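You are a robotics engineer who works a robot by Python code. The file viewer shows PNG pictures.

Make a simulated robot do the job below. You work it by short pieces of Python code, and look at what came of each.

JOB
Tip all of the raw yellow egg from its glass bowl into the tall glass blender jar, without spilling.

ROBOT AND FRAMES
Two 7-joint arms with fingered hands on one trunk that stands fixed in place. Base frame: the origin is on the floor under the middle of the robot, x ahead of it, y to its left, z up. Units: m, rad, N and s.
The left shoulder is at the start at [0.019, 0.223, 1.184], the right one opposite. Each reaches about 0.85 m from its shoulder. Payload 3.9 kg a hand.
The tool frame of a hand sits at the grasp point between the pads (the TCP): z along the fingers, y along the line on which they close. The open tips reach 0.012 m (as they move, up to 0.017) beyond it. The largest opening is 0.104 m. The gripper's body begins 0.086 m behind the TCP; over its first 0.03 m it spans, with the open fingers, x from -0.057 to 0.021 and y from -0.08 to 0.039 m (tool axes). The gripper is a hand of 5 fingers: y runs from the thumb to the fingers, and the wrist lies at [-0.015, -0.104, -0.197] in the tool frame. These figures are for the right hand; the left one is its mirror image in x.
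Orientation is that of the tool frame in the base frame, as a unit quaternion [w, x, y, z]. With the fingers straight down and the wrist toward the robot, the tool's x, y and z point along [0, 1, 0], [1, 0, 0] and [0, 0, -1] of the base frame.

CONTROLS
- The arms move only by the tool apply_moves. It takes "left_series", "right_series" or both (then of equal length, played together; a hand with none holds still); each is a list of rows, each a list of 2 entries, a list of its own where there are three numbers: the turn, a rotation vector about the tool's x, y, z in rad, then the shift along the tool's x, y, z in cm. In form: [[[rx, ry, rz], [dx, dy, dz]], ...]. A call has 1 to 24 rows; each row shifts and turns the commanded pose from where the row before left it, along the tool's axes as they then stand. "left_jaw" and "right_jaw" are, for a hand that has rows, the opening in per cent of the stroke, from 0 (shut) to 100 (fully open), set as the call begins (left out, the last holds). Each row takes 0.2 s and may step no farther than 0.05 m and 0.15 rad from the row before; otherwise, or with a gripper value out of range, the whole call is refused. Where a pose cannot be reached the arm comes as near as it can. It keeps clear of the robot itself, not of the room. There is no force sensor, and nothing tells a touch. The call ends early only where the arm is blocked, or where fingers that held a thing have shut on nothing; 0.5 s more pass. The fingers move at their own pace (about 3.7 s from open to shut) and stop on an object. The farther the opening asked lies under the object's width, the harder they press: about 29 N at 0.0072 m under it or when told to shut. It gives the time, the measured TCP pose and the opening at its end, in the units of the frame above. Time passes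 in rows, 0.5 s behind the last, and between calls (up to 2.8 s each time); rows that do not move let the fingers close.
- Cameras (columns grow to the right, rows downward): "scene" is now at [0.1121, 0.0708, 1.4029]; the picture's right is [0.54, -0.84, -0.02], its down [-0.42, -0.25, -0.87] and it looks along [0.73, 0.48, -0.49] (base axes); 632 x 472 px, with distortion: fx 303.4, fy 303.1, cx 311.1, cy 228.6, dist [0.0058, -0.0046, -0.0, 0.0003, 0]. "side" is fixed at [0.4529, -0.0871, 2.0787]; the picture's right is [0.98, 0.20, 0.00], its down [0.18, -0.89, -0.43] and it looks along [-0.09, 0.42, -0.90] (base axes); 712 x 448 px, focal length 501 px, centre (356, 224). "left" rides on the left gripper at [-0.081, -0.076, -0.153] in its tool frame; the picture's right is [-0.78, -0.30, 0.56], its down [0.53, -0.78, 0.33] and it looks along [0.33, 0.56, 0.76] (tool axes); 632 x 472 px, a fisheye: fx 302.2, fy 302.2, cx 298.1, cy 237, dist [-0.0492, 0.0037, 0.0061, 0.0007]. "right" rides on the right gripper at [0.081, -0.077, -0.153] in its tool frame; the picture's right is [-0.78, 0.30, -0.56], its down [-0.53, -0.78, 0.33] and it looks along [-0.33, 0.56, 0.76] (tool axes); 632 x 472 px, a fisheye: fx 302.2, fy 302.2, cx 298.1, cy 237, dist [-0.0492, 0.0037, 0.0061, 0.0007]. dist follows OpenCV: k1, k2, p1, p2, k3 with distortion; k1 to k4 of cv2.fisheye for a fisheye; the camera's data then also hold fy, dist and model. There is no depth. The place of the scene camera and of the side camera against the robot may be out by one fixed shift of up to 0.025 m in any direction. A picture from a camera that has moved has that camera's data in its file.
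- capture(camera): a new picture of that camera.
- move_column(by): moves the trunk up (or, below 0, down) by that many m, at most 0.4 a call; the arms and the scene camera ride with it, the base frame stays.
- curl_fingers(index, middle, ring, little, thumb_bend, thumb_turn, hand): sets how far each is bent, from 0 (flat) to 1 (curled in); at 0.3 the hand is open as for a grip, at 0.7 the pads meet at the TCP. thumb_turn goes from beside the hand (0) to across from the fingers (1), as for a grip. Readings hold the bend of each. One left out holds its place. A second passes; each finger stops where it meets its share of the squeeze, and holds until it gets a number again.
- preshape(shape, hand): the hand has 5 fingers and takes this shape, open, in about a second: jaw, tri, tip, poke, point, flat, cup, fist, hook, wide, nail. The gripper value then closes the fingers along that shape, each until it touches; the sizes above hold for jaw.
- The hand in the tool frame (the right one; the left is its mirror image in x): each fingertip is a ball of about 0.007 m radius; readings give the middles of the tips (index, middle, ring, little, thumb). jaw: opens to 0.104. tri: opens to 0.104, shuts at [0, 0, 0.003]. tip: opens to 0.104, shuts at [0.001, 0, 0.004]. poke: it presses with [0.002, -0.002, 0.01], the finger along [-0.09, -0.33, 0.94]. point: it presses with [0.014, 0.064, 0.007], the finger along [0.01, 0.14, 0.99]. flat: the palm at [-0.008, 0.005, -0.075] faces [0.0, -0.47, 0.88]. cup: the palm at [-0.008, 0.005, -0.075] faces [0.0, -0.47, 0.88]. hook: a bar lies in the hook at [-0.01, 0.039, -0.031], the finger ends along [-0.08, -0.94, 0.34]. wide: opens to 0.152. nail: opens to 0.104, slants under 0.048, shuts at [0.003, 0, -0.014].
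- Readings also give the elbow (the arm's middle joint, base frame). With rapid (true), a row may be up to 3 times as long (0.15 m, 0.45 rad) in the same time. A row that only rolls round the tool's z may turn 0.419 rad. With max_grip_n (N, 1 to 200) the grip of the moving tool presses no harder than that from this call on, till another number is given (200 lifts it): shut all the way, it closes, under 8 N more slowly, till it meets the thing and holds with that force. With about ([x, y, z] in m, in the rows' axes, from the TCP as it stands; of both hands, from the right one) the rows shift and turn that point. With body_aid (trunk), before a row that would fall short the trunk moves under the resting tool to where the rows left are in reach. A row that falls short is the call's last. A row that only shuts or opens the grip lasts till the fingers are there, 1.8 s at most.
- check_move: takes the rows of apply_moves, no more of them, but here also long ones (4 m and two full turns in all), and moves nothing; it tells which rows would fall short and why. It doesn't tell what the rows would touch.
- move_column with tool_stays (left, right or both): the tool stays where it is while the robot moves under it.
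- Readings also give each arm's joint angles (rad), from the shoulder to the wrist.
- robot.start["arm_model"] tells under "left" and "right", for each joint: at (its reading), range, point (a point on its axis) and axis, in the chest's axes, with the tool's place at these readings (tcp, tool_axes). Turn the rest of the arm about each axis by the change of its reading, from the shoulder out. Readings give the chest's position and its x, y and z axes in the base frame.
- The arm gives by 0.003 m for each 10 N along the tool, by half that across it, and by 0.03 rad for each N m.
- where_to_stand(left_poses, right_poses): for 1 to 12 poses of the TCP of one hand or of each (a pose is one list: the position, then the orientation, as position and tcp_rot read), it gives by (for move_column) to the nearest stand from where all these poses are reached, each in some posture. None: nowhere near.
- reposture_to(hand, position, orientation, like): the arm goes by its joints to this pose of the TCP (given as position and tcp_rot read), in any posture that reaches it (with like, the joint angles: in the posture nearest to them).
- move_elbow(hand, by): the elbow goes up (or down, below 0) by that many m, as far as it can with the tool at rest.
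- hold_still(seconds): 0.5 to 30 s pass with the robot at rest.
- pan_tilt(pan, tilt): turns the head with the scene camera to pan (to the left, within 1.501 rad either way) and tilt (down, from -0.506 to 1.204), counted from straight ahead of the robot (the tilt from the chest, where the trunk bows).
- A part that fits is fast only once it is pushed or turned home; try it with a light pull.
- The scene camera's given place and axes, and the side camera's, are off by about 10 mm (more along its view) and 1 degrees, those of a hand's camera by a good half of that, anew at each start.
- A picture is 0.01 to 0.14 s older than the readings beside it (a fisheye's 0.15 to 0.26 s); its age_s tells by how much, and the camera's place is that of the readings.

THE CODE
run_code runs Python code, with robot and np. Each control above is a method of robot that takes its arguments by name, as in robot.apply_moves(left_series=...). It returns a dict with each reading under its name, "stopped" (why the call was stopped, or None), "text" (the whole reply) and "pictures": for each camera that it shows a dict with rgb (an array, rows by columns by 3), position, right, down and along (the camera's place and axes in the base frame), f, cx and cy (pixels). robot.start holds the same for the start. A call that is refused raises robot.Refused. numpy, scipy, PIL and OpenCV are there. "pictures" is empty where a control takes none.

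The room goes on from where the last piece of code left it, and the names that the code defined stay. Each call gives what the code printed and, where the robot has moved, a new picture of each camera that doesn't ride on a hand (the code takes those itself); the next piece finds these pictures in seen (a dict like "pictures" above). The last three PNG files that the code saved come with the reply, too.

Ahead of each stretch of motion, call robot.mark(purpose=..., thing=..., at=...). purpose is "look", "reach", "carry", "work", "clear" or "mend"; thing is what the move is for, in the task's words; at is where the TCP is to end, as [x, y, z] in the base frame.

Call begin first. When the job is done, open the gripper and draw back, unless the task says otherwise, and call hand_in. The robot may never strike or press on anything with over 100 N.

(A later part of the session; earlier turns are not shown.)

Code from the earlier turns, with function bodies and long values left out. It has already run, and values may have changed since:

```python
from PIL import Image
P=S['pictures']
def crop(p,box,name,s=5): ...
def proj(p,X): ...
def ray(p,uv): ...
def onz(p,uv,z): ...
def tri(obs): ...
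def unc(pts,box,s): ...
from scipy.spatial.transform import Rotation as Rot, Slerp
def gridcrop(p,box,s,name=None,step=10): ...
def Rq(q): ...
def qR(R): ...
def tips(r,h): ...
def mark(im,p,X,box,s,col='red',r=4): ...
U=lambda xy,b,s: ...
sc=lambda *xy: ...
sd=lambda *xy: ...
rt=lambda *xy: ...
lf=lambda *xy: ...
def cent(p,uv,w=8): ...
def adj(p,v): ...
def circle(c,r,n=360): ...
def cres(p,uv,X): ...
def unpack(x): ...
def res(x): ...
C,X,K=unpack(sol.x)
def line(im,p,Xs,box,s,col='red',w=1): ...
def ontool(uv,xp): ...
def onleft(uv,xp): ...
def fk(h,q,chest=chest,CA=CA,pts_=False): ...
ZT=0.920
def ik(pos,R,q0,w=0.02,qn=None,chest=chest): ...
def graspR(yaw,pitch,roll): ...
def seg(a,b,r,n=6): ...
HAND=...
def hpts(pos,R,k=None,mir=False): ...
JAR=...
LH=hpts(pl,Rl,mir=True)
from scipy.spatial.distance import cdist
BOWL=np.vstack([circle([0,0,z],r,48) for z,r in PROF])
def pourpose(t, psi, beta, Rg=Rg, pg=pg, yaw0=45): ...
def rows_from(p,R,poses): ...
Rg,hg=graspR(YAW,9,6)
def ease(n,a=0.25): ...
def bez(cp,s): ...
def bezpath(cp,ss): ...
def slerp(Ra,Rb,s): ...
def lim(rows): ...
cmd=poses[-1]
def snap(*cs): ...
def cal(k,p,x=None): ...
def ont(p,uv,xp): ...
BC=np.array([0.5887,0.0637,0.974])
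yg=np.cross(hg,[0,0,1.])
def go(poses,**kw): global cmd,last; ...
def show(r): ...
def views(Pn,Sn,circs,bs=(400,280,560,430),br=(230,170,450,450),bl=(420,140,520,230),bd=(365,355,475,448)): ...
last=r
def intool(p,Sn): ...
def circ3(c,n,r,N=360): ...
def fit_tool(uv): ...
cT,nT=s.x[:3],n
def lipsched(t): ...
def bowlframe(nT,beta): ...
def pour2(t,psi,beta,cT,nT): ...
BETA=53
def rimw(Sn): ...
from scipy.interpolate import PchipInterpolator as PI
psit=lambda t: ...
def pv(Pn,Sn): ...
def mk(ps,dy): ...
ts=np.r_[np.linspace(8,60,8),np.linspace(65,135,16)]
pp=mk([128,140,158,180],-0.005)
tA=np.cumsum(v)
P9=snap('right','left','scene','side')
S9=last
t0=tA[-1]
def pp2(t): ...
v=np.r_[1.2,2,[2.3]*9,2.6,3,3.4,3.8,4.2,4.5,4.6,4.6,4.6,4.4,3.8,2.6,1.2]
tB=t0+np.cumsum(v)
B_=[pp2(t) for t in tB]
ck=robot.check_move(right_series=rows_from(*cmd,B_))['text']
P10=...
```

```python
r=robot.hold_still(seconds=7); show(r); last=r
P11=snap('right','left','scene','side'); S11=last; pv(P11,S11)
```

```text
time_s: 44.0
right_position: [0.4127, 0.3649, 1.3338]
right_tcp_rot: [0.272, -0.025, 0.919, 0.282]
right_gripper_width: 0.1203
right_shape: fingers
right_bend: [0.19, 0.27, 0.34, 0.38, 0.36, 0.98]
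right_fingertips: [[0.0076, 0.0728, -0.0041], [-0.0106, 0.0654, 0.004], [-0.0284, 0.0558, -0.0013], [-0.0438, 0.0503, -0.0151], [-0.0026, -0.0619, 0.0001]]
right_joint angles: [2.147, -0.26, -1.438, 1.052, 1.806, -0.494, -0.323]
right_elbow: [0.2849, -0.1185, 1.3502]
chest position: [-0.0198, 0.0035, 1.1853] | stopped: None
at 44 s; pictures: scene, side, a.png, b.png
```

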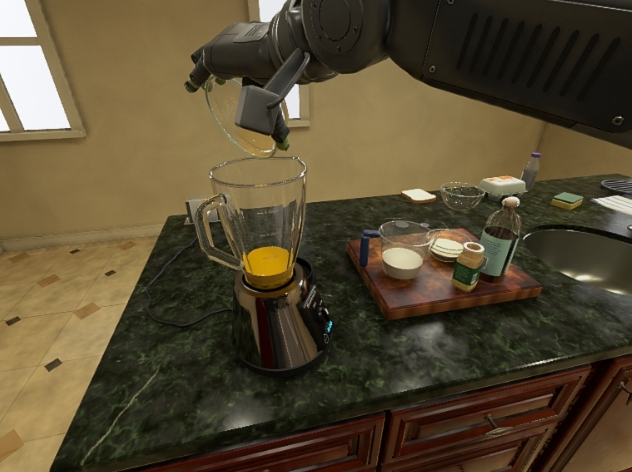

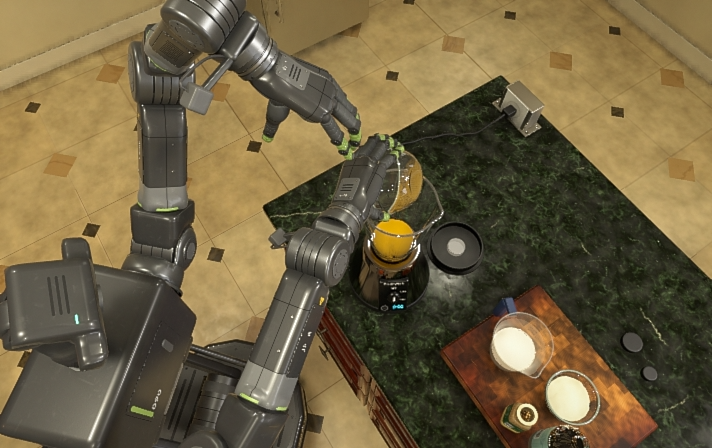

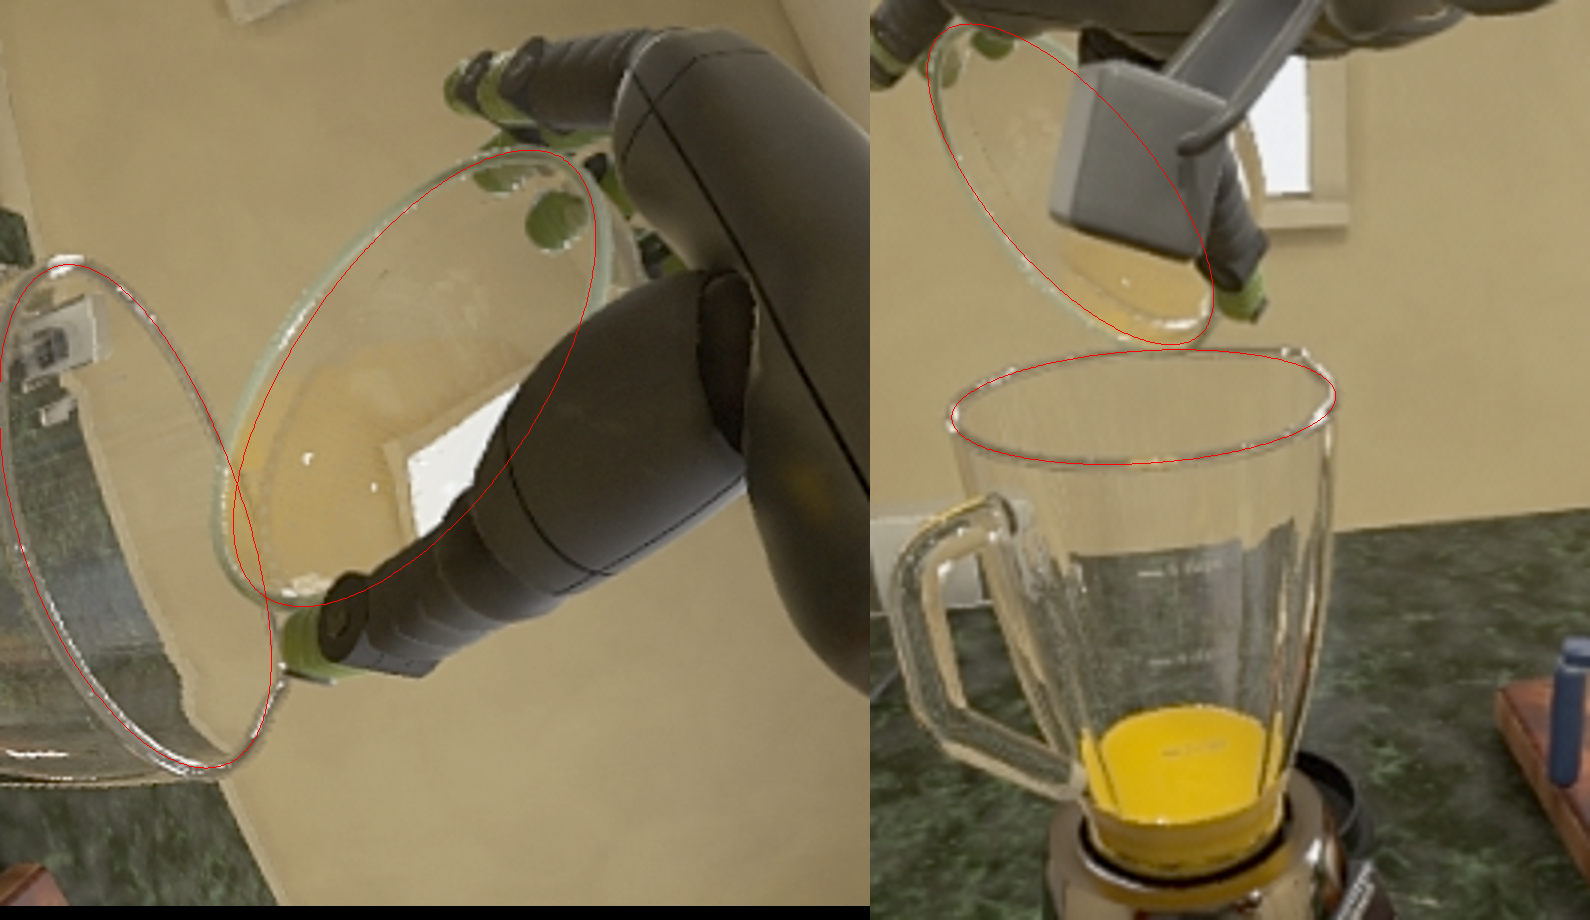

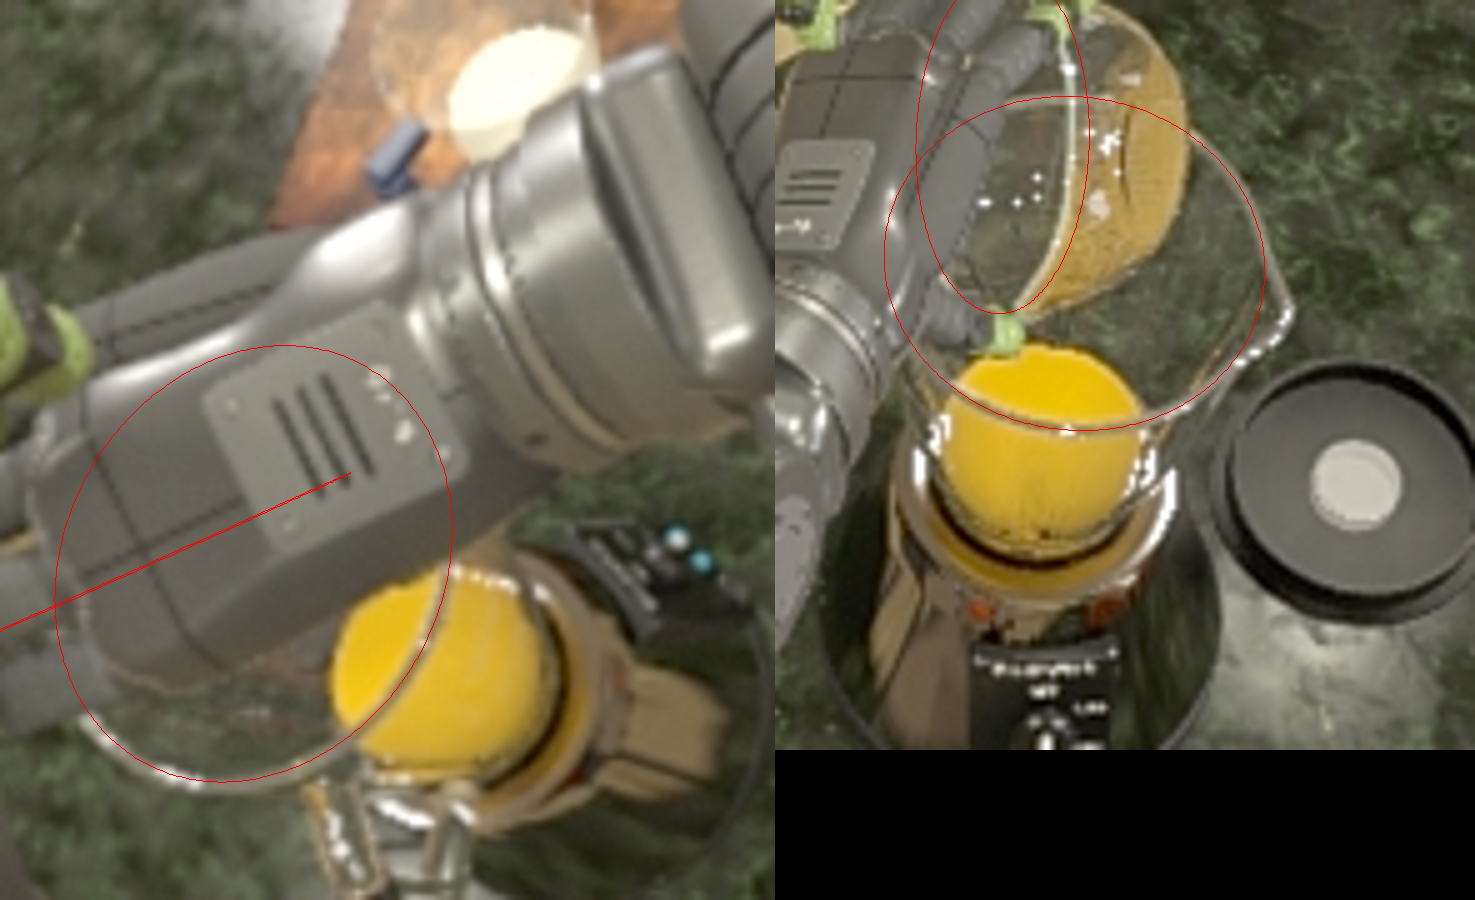

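```python
r=robot.hold_still(seconds=8); show(r); last=r
P12=snap('right','left','scene','side'); S12=last
gridcrop(P12['right'],(200,170,450,450),4,'a.png')
W=Image.new('RGB',(1680,980))
for i,Pn in enumerate((P10,P11,P12)): W.paste(gridcrop(Pn['side'],(360,135,440,275),7),(560*i,0))
W.save('b.png')
```

```text
time_s: 52.0
right_position: [0.4127, 0.3649, 1.3338]
right_tcp_rot: [0.272, -0.025, 0.919, 0.282]
right_gripper_width: 0.1203
right_shape: fingers
right_bend: [0.19, 0.27, 0.34, 0.38, 0.36, 0.98]
right_fingertips: [[0.0076, 0.0728, -0.0041], [-0.0106, 0.0654, 0.004], [-0.0284, 0.0558, -0.0013], [-0.0438, 0.0503, -0.0151], [-0.0026, -0.0619, 0.0001]]
right_joint angles: [2.147, -0.26, -1.438, 1.052, 1.806, -0.494, -0.323]
right_elbow: [0.2849, -0.1185, 1.3502]
chest position: [-0.0198, 0.0035, 1.1853] | stopped: None
at 52 s; pictures: scene, side, a.png, b.png
```

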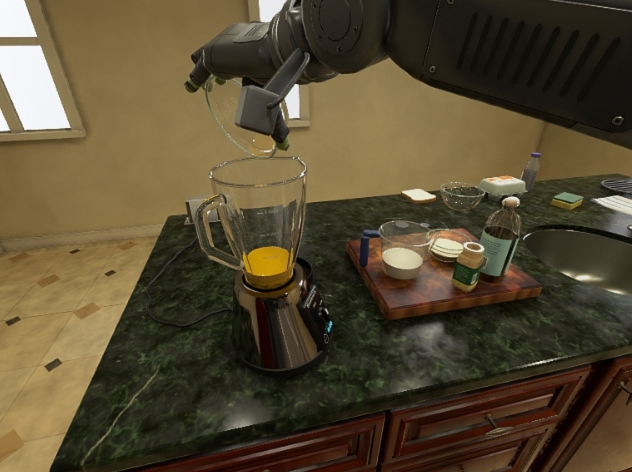

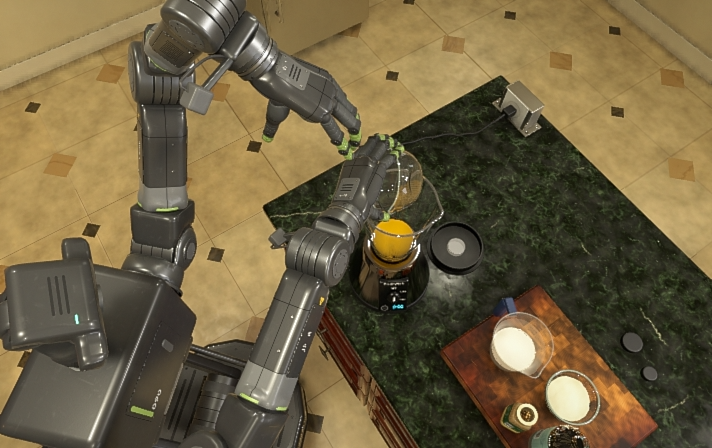

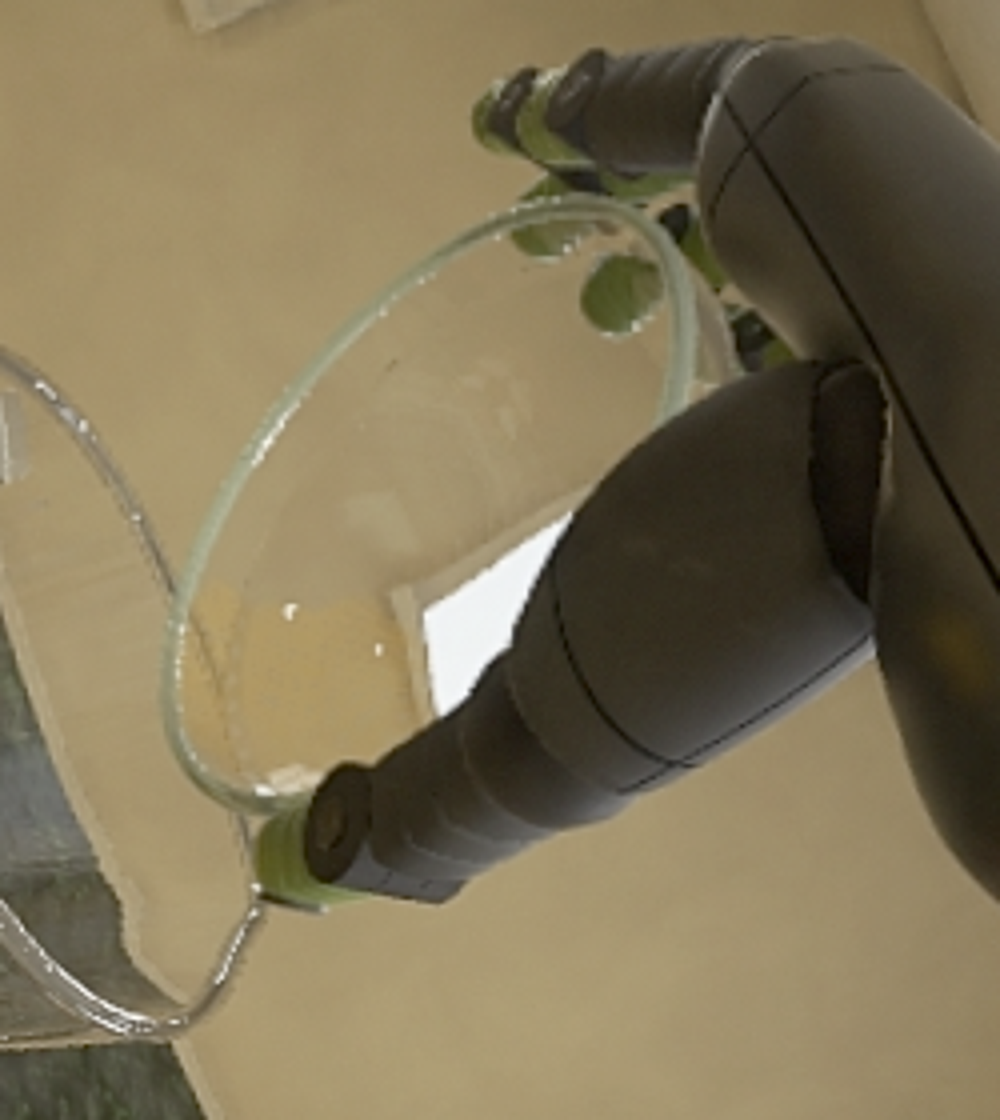

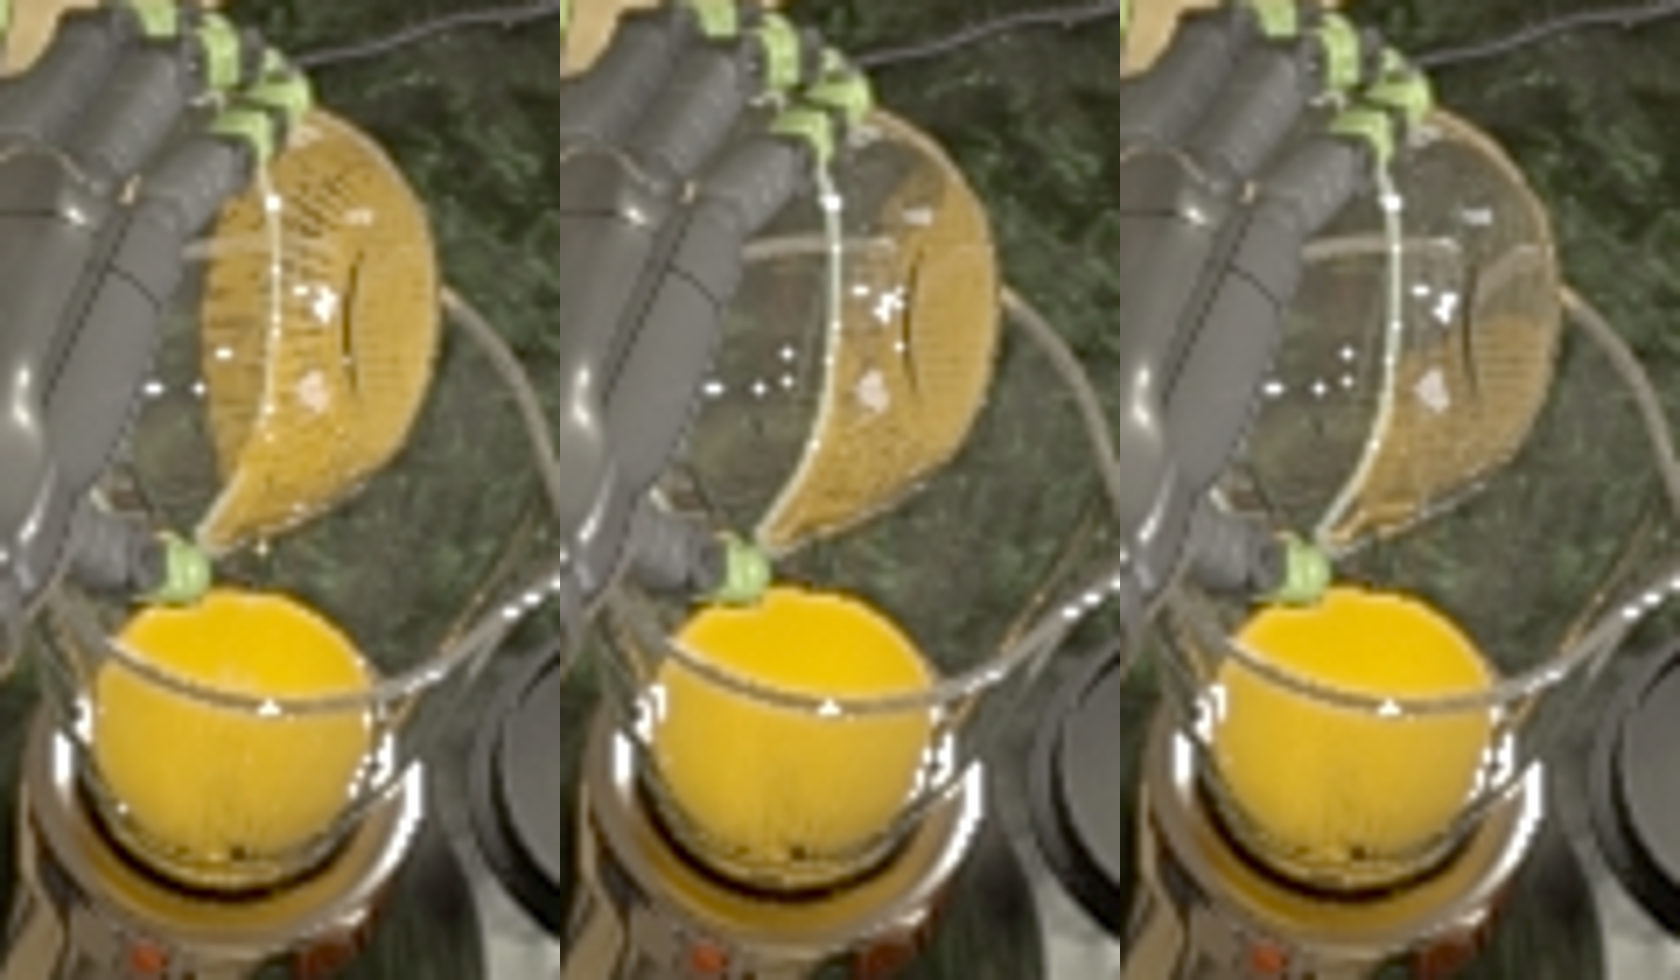

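```python
u12=unc([(172,690),(180,610),(212,525),(255,455),(310,378),(380,310),(440,262),(515,213),(590,205),(650,230),(680,280),(685,350),(672,410),(185,755),(225,795)],(200,170),4)
c12,n12,e=fit_tool(u12); print(c12,n12,e)
tt=118*(1-ease(22,0.22))
def ppb(t):
    p,R=pp(t); u=np.clip(t/70,0,1); u=u*u*(3-2*u); w=np.clip(1-t/45,0,1)**2
    return p+np.array([-0.014,0.003,0])*u+np.array([0.008,-0.035,0.004])*w,R
back=[ppb(t) for t in tt]
def clr(poses,c_=c12,n_=n12):
    o=[]
    for p,R in poses:
        H,r=hpts(p,R); Bw=R.apply(bowlframe(n_,BETA).apply(BOWL)+c_)+p
        o.append([(cdist(H,LH[0])-r[:,None]-LH[1]).min(),(cdist(H,JAR).min(1)-r).min(),cdist(Bw,JAR).min(),Bw[:,2].min()-ZT,(H[:,2]-r).min()-ZT])
    return np.min(o,0)
print(lim(rows_from(*cmd,back)),clr(back))
def level(R,n):
    nw=R.apply(n); ax=np.cross(nw,[0,0,1]); return Rot.from_rotvec(ax/np.linalg.norm(ax)*np.arcsin(np.linalg.norm(ax)))*R
Rd=level(Rg,n12); pd=BC+[0,0,0.018]-Rd.apply(c12)
ss=ease(20,0.3); pb,Rb_=back[-1]
down=list(zip(bezpath([pb,pb+[.03,-.12,0],pd+[-.005,.005,.18],pd],ss),[slerp(Rb_,Rd,s_) for s_ in ss]))
print(lim(rows_from(pb,Rb_,down)),clr(down))
ck=robot.check_move(right_series=rows_from(*cmd,(back+down)[1::2]))['text']; print(ck)
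if ck.startswith('every row') and lim(rows_from(*cmd,back))[0]<0.149 and clr(back)[2]>0.012:
    robot.mark(purpose='carry',thing='empty glass bowl',at=(pd-[0,0,0.018]).tolist())
    r=go(back)
    if r['stopped'] is None and np.linalg.norm(np.array(r['right_position'])-cmd[0])<0.008:
        go(down)
    P13=snap('right','left','scene','side'); S13=last
    views(P13,S13,[Rq(S13['right_tcp_rot']).apply(circ3(c12,n12,.0588))+S13['right_position']])
```

```text
[0.0002 0.0024 0.0079] [ 0.9941  0.0686 -0.0838] 1.3094803927623424
(np.float64(0.12216317001859099), np.float64(1.285537247751306)) [0.0427 0.0352 0.0229 0.3531 0.354 ]
(np.float64(0.04874335971973014), np.float64(2.7963303689123356)) [0.1651 0.0801 0.0402 0.017  0.0171]
every row is in reach
right fingertips at the last pose, as now bent (base frame): [[0.634, 0.006, 1.006], [0.633, 0.015, 0.986], [0.623, 0.016, 0.968], [0.61, 0.008, 0.954], [0.538, 0.099, 0.987]]
time_s: 57.0
right_position: [0.5158, 0.2482, 1.3381]
right_tcp_rot: [-0.485, 0.49, 0.522, 0.502]
right_gripper_width: 0.1204
right_shape: fingers
right_bend: [0.19, 0.27, 0.33, 0.38, 0.36, 0.98]
right_fingertips: [[0.0076, 0.0728, -0.0041], [-0.0106, 0.0654, 0.004], [-0.029, 0.0563, -0.0011], [-0.0438, 0.0503, -0.0151], [-0.0026, -0.0619, -0.0007]]
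right_joint angles: [1.772, 0.099, -1.333, 1.45, 0.625, -0.513, 2.538]
right_elbow: [0.3454, -0.2357, 1.2398]
right joints allow a turn about the tool's z of: [1.745, -1.92]
chest position: [-0.0195, 0.0019, 1.182] | stopped: None
time_s: 61.4
right_position: [0.5843, 0.057, 0.9916]
right_tcp_rot: [-0.249, 0.664, 0.317, 0.629]
right_gripper_width: 0.1204
right_shape: fingers
right_bend: [0.19, 0.27, 0.33, 0.38, 0.36, 0.98]
right_fingertips: [[0.0076, 0.0728, -0.0041], [-0.0106, 0.0654, 0.004], [-0.029, 0.0563, -0.0011], [-0.0438, 0.0503, -0.0151], [-0.0026, -0.0619, -0.0007]]
right_joint angles: [0.646, 0.202, -0.998, 1.676, -0.693, -0.913, 2.684]
right_elbow: [0.2149, -0.2723, 0.928]
right joints allow a turn about the tool's z of: [2.094, -5.76]
chest position: [-0.0197, 0.0019, 1.1849] | stopped: None
at 62 s; pictures: scene, side, a.png, b.png, c.png
```

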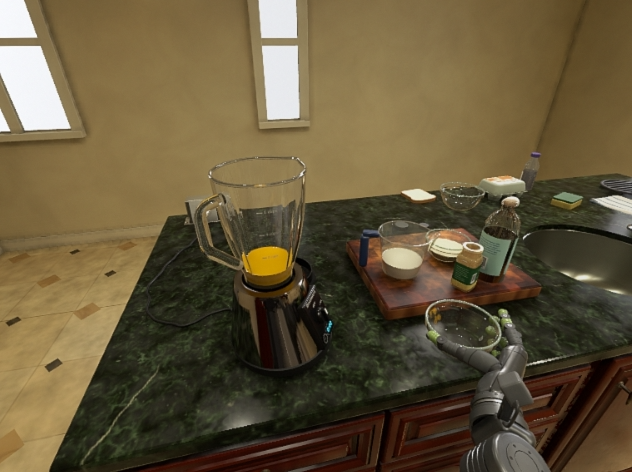

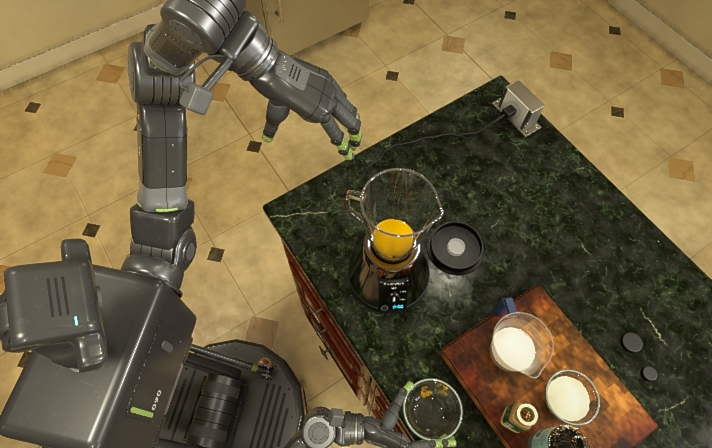

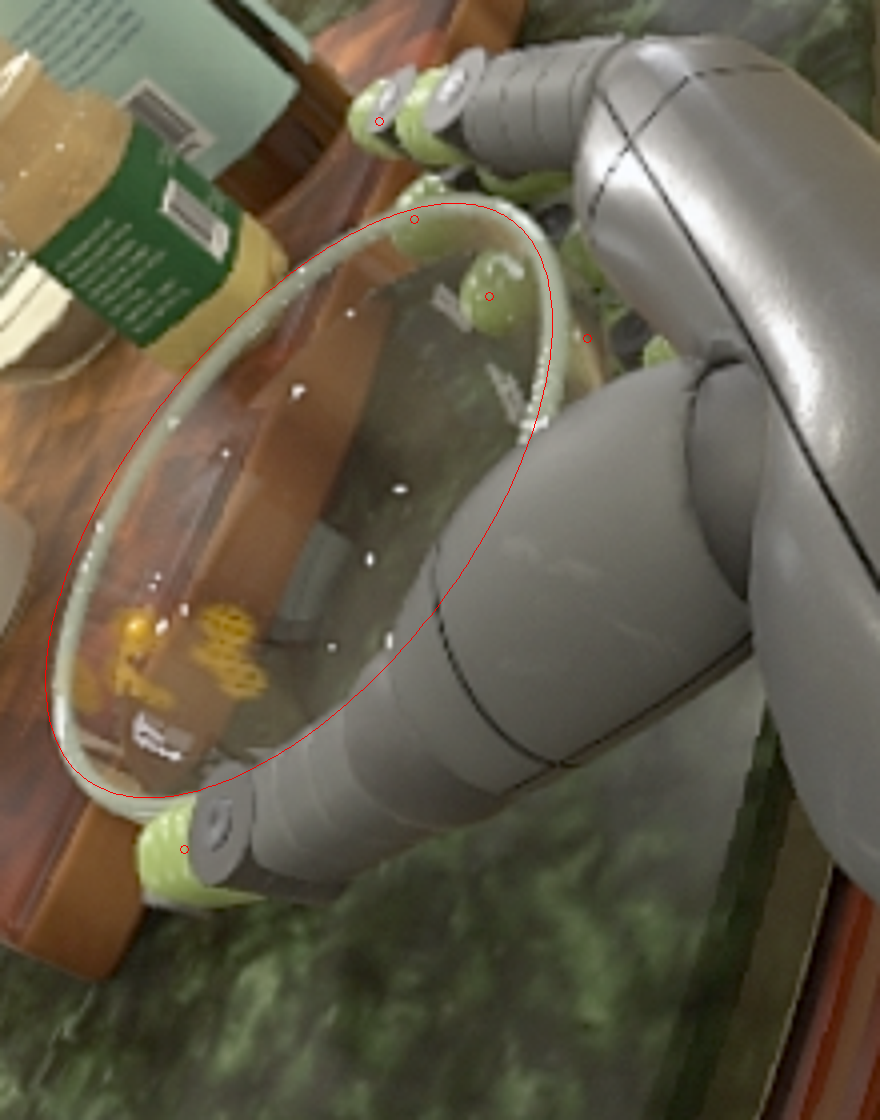

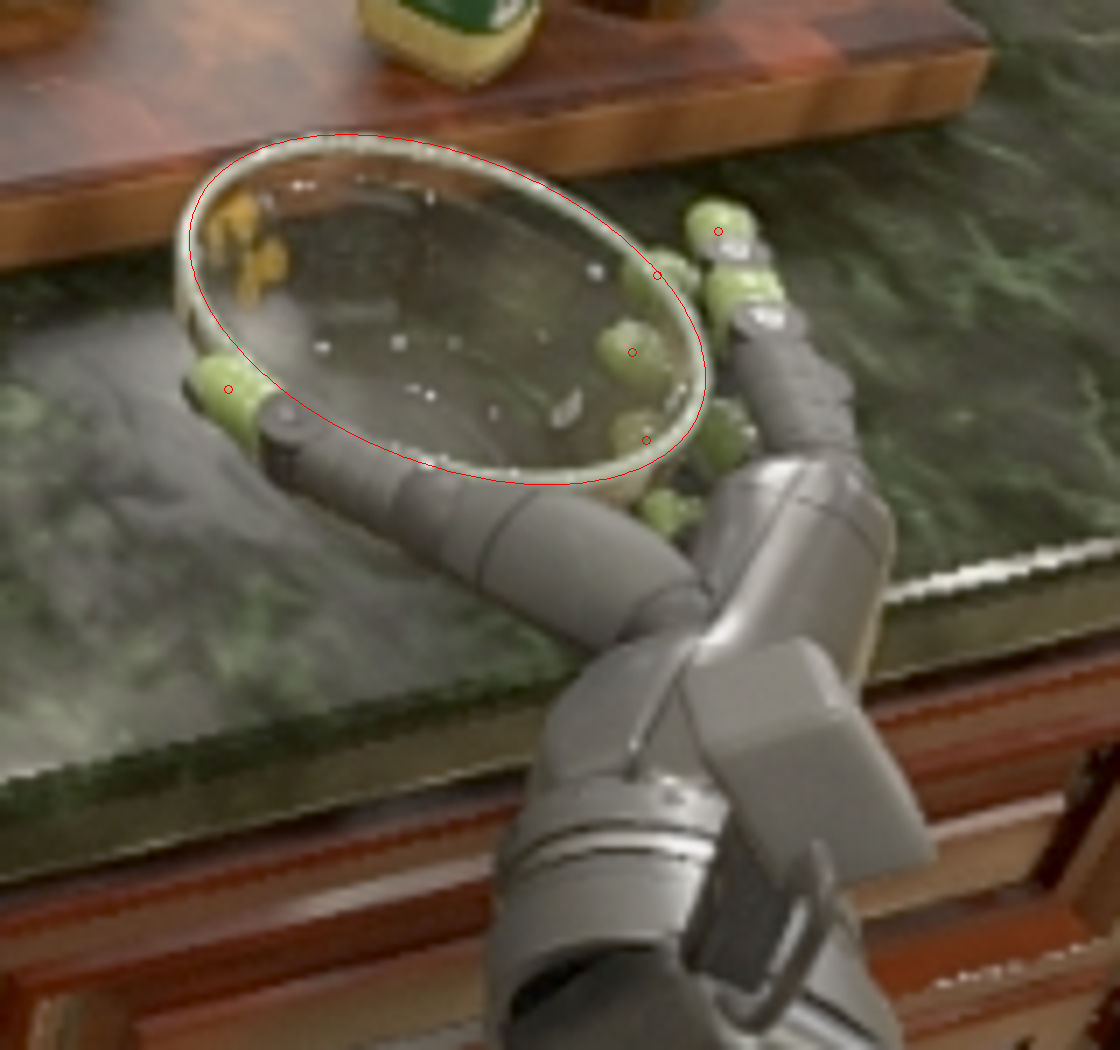

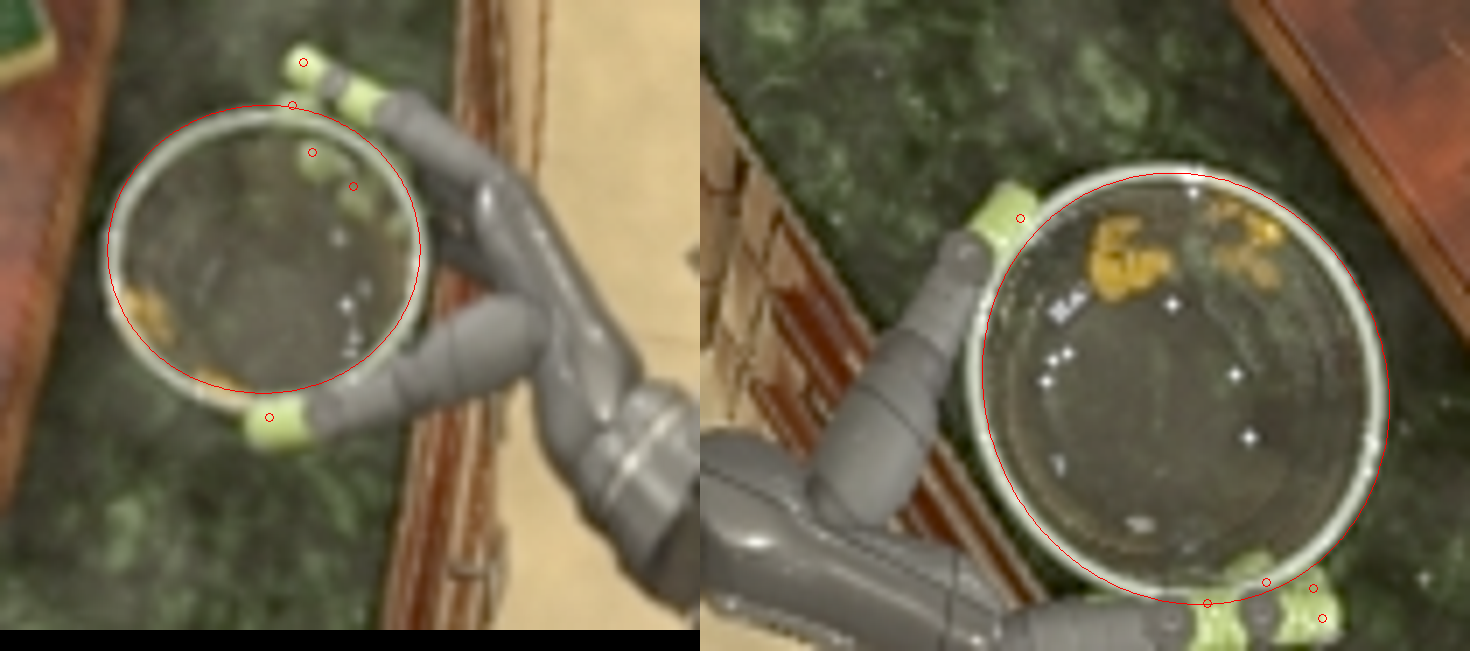

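```python
u13=unc([(62,700),(70,625),(100,535),(135,475),(175,420),(235,340),(302,272),(360,237),(430,210),(490,207),(530,235),(552,290),(552,350),(540,410),(76,760),(115,800)],(230,170),4)
c13,n13,e=fit_tool(u13); R13=Rq(S13['right_tcp_rot']); cw=R13.apply(c13)+S13['right_position']; nw=R13.apply(n13); print(c13,n13,e,cw,np.degrees([nw@hg,nw@yg]))
Rs=level(cmd[1],n13); err=np.array(S13['right_position'])-cmd[0]
ps_=np.array([0.588,0.064,0.9722])-Rs.apply(c13)-err
poses=[(cmd[0]*(1-s_)+ps_*s_,slerp(cmd[1],Rs,min(1,s_*1.3))) for s_ in [0.08,0.28,0.52,0.72,0.86,0.95,1.0]]
print(clr(poses,c13,n13))
for k in HAND:
    H,r=hpts(ps_,Rs,[k]); i=np.argmin(H[:,2]-r); print(k,round(H[i,2]-r[i]-ZT,3),'beyond edge',round((0.565-H[i,0]-H[i,1])/1.414,3))
go(poses); print(np.array(last['right_position'])-cmd[0])
P14=snap('right','left','scene','side'); S14=last
views(P14,S14,[circle(K['rim'][:3],K['rim'][3])])
```

```text
[-0.0008  0.0026  0.0092] [ 0.9972  0.0571 -0.0478] 1.0221732434776691 [0.5925 0.0618 0.9902] [ 2.076  -0.6126]
[ 0.4655  0.2735  0.2762 -0.0021 -0.0058]
fing 0.004 beyond edge 0.029
thumb 0.037 beyond edge -0.052
palm -0.0 beyond edge 0.071
wrist -0.006 beyond edge 0.101
cam 0.067 beyond edge 0.14
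time_s: 63.4
right_position: [0.5783, 0.058, 0.9738]
right_tcp_rot: [-0.257, 0.654, 0.31, 0.64]
right_gripper_width: 0.1204
right_shape: fingers
right_bend: [0.19, 0.27, 0.33, 0.38, 0.36, 0.98]
right_fingertips: [[0.0076, 0.0728, -0.0041], [-0.0106, 0.0654, 0.004], [-0.029, 0.0563, -0.0011], [-0.0438, 0.0503, -0.0151], [-0.0026, -0.0619, -0.0007]]
right_joint angles: [0.597, 0.187, -0.993, 1.635, -0.801, -0.864, 2.779]
right_elbow: [0.2015, -0.2677, 0.9152]
right joints allow a turn about the tool's z of: [2.269, -0.698]
chest position: [-0.0197, 0.0019, 1.1849] | stopped: None
[ 0.0012 -0.0036 -0.0002]
at 63 s; pictures: scene, side, a.png, b.png, c.png
```

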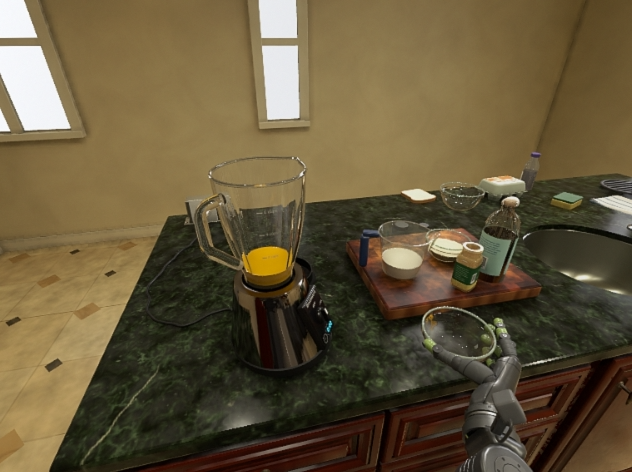

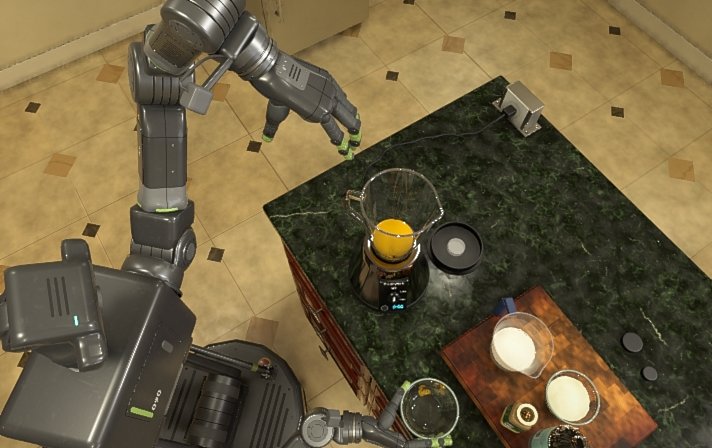

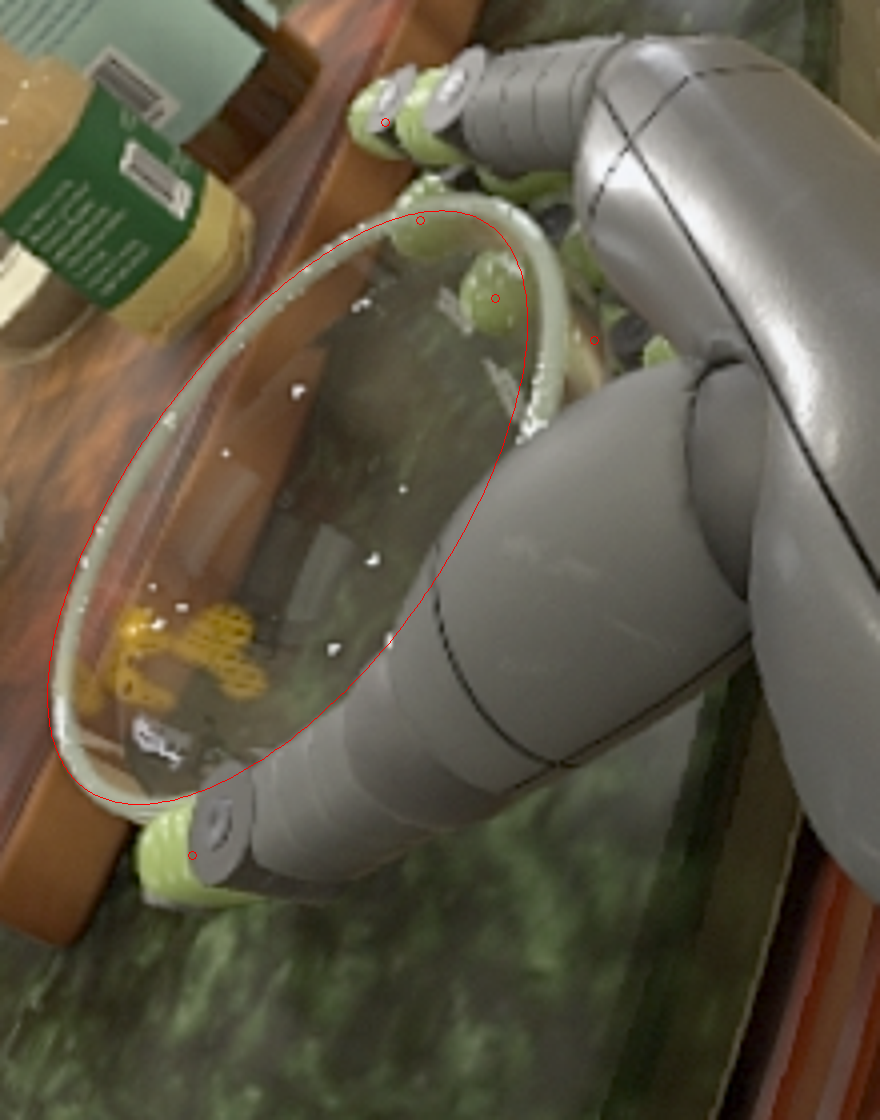

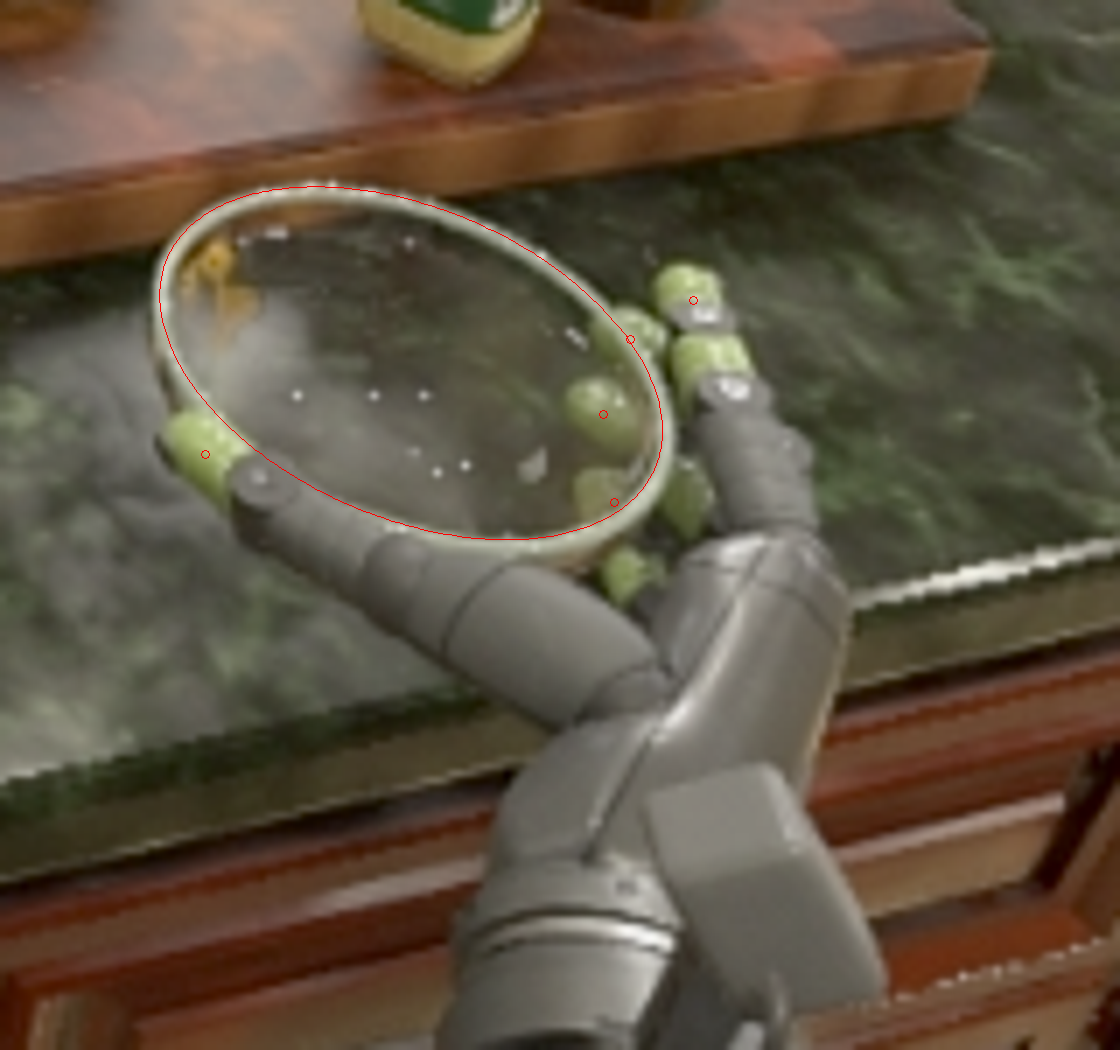

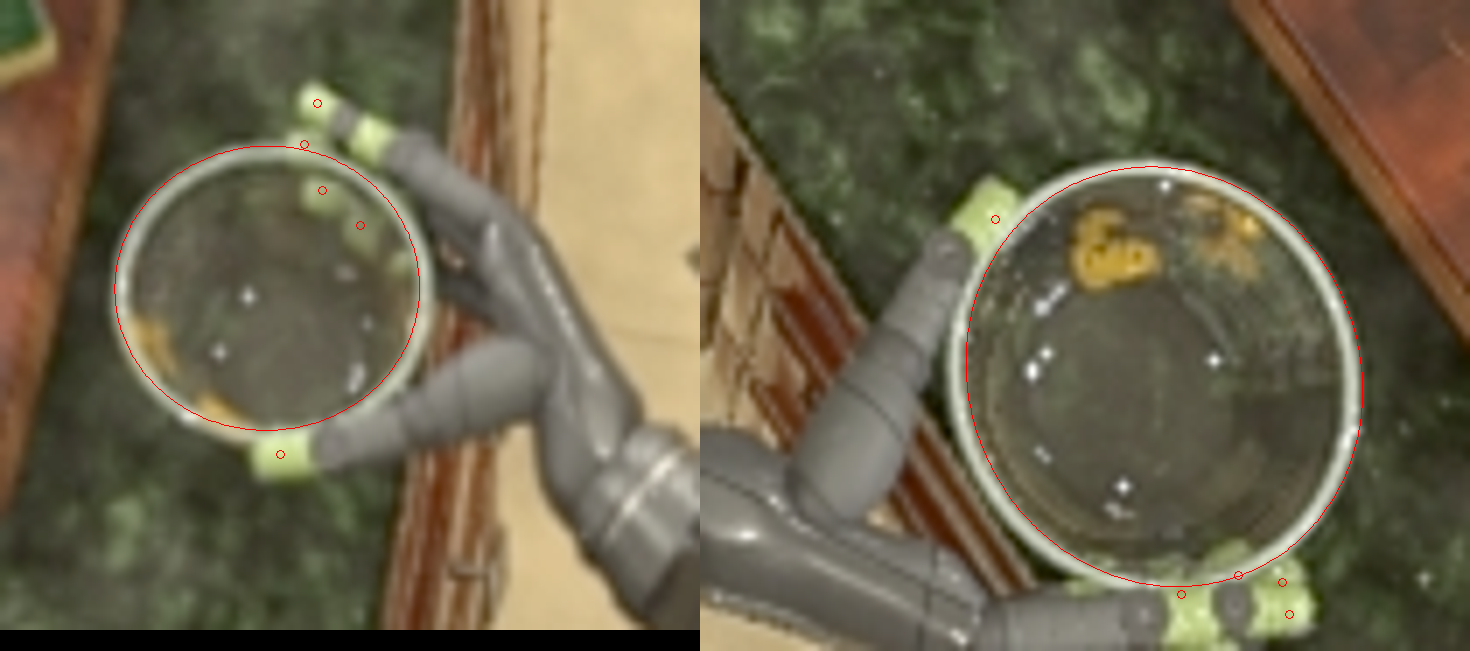

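```python
pe=cmd[0]-hg*0.13+[0,0,0.07]
robot.mark(purpose='clear',thing='empty glass bowl',at=pe.tolist())
ss=ease(11,0.4); out=list(zip(bezpath([cmd[0],cmd[0]-hg*0.07+[0,0,.008],pe],ss),[slerp(cmd[1],Rg,s_) for s_ in ss]))
print(robot.check_move(right_series=rows_from(*cmd,out))['text'])
r=robot.curl_fingers(hand='right',index=0.15,middle=0.17,ring=0.2,little=0.2,thumb_bend=0.15); show(r)
T=np.array(r['right_fingertips'])
if T[1,1]>0.074 and T[4,1]<-0.068:
    go(out)
P15=snap('right','left','scene','side'); S15=last
W=Image.new('RGB',(1640,1040)); W.paste(gridcrop(P['scene'],(170,140,375,400),4),(0,0)); W.paste(gridcrop(P15['scene'],(170,140,375,400),4),(820,0)); W.save('a.png')
W=Image.new('RGB',(1600,1192)); W.paste(gridcrop(P['side'],(320,150,520,448),4),(0,0)); W.paste(gridcrop(P15['side'],(320,150,520,448),4),(800,0)); W.save('b.png')
W=Image.new('RGB',(1264+750,944)); W.paste(gridcrop(P15['right'],(0,0,632,472),2),(0,0)); W.paste(gridcrop(P15['left'],(260,90,510,400),3),(1264,0)); W.save('c.png')
```

```text
every row is in reach
right fingertips at the last pose, as now bent (base frame): [[0.543, -0.087, 1.061], [0.541, -0.08, 1.04], [0.531, -0.08, 1.022], [0.517, -0.089, 1.009], [0.446, 0.004, 1.036]]
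time_s: 65.4
right_position: [0.5786, 0.058, 0.9736]
right_tcp_rot: [-0.258, 0.653, 0.31, 0.641]
right_gripper_width: 0.1364
right_shape: fingers
right_bend: [0.16, 0.17, 0.2, 0.22, 0.18, 0.93]
right_fingertips: [[0.0094, 0.0788, -0.009], [-0.0112, 0.0819, -0.0007], [-0.0292, 0.0738, -0.005], [-0.0462, 0.0619, -0.0228], [0.0061, -0.0724, -0.0029]]
right_joint angles: [0.597, 0.185, -0.993, 1.634, -0.803, -0.862, 2.78]
right_elbow: [0.1971, -0.2665, 0.9167]
chest position: [-0.02, 0.0019, 1.1849] | stopped: None
time_s: 68.1
right_position: [0.4904, -0.0366, 1.0442]
right_tcp_rot: [-0.227, 0.68, 0.339, 0.609]
right_gripper_width: 0.1366
right_shape: fingers
right_bend: [0.16, 0.17, 0.2, 0.21, 0.16, 0.94]
right_fingertips: [[0.0094, 0.0788, -0.009], [-0.0114, 0.081, -0.0011], [-0.0292, 0.0738, -0.005], [-0.0467, 0.0621, -0.0224], [0.0067, -0.0717, -0.0042]]
right_joint angles: [0.515, 0.499, -0.892, 2.236, -0.466, -1.121, 2.409]
right_elbow: [0.169, -0.3672, 0.931]
right joints allow a turn about the tool's z of: [1.745, -4.014]
chest position: [-0.0202, 0.0017, 1.1854] | stopped: None
at 68 s; pictures: scene, side, a.png, b.png
```

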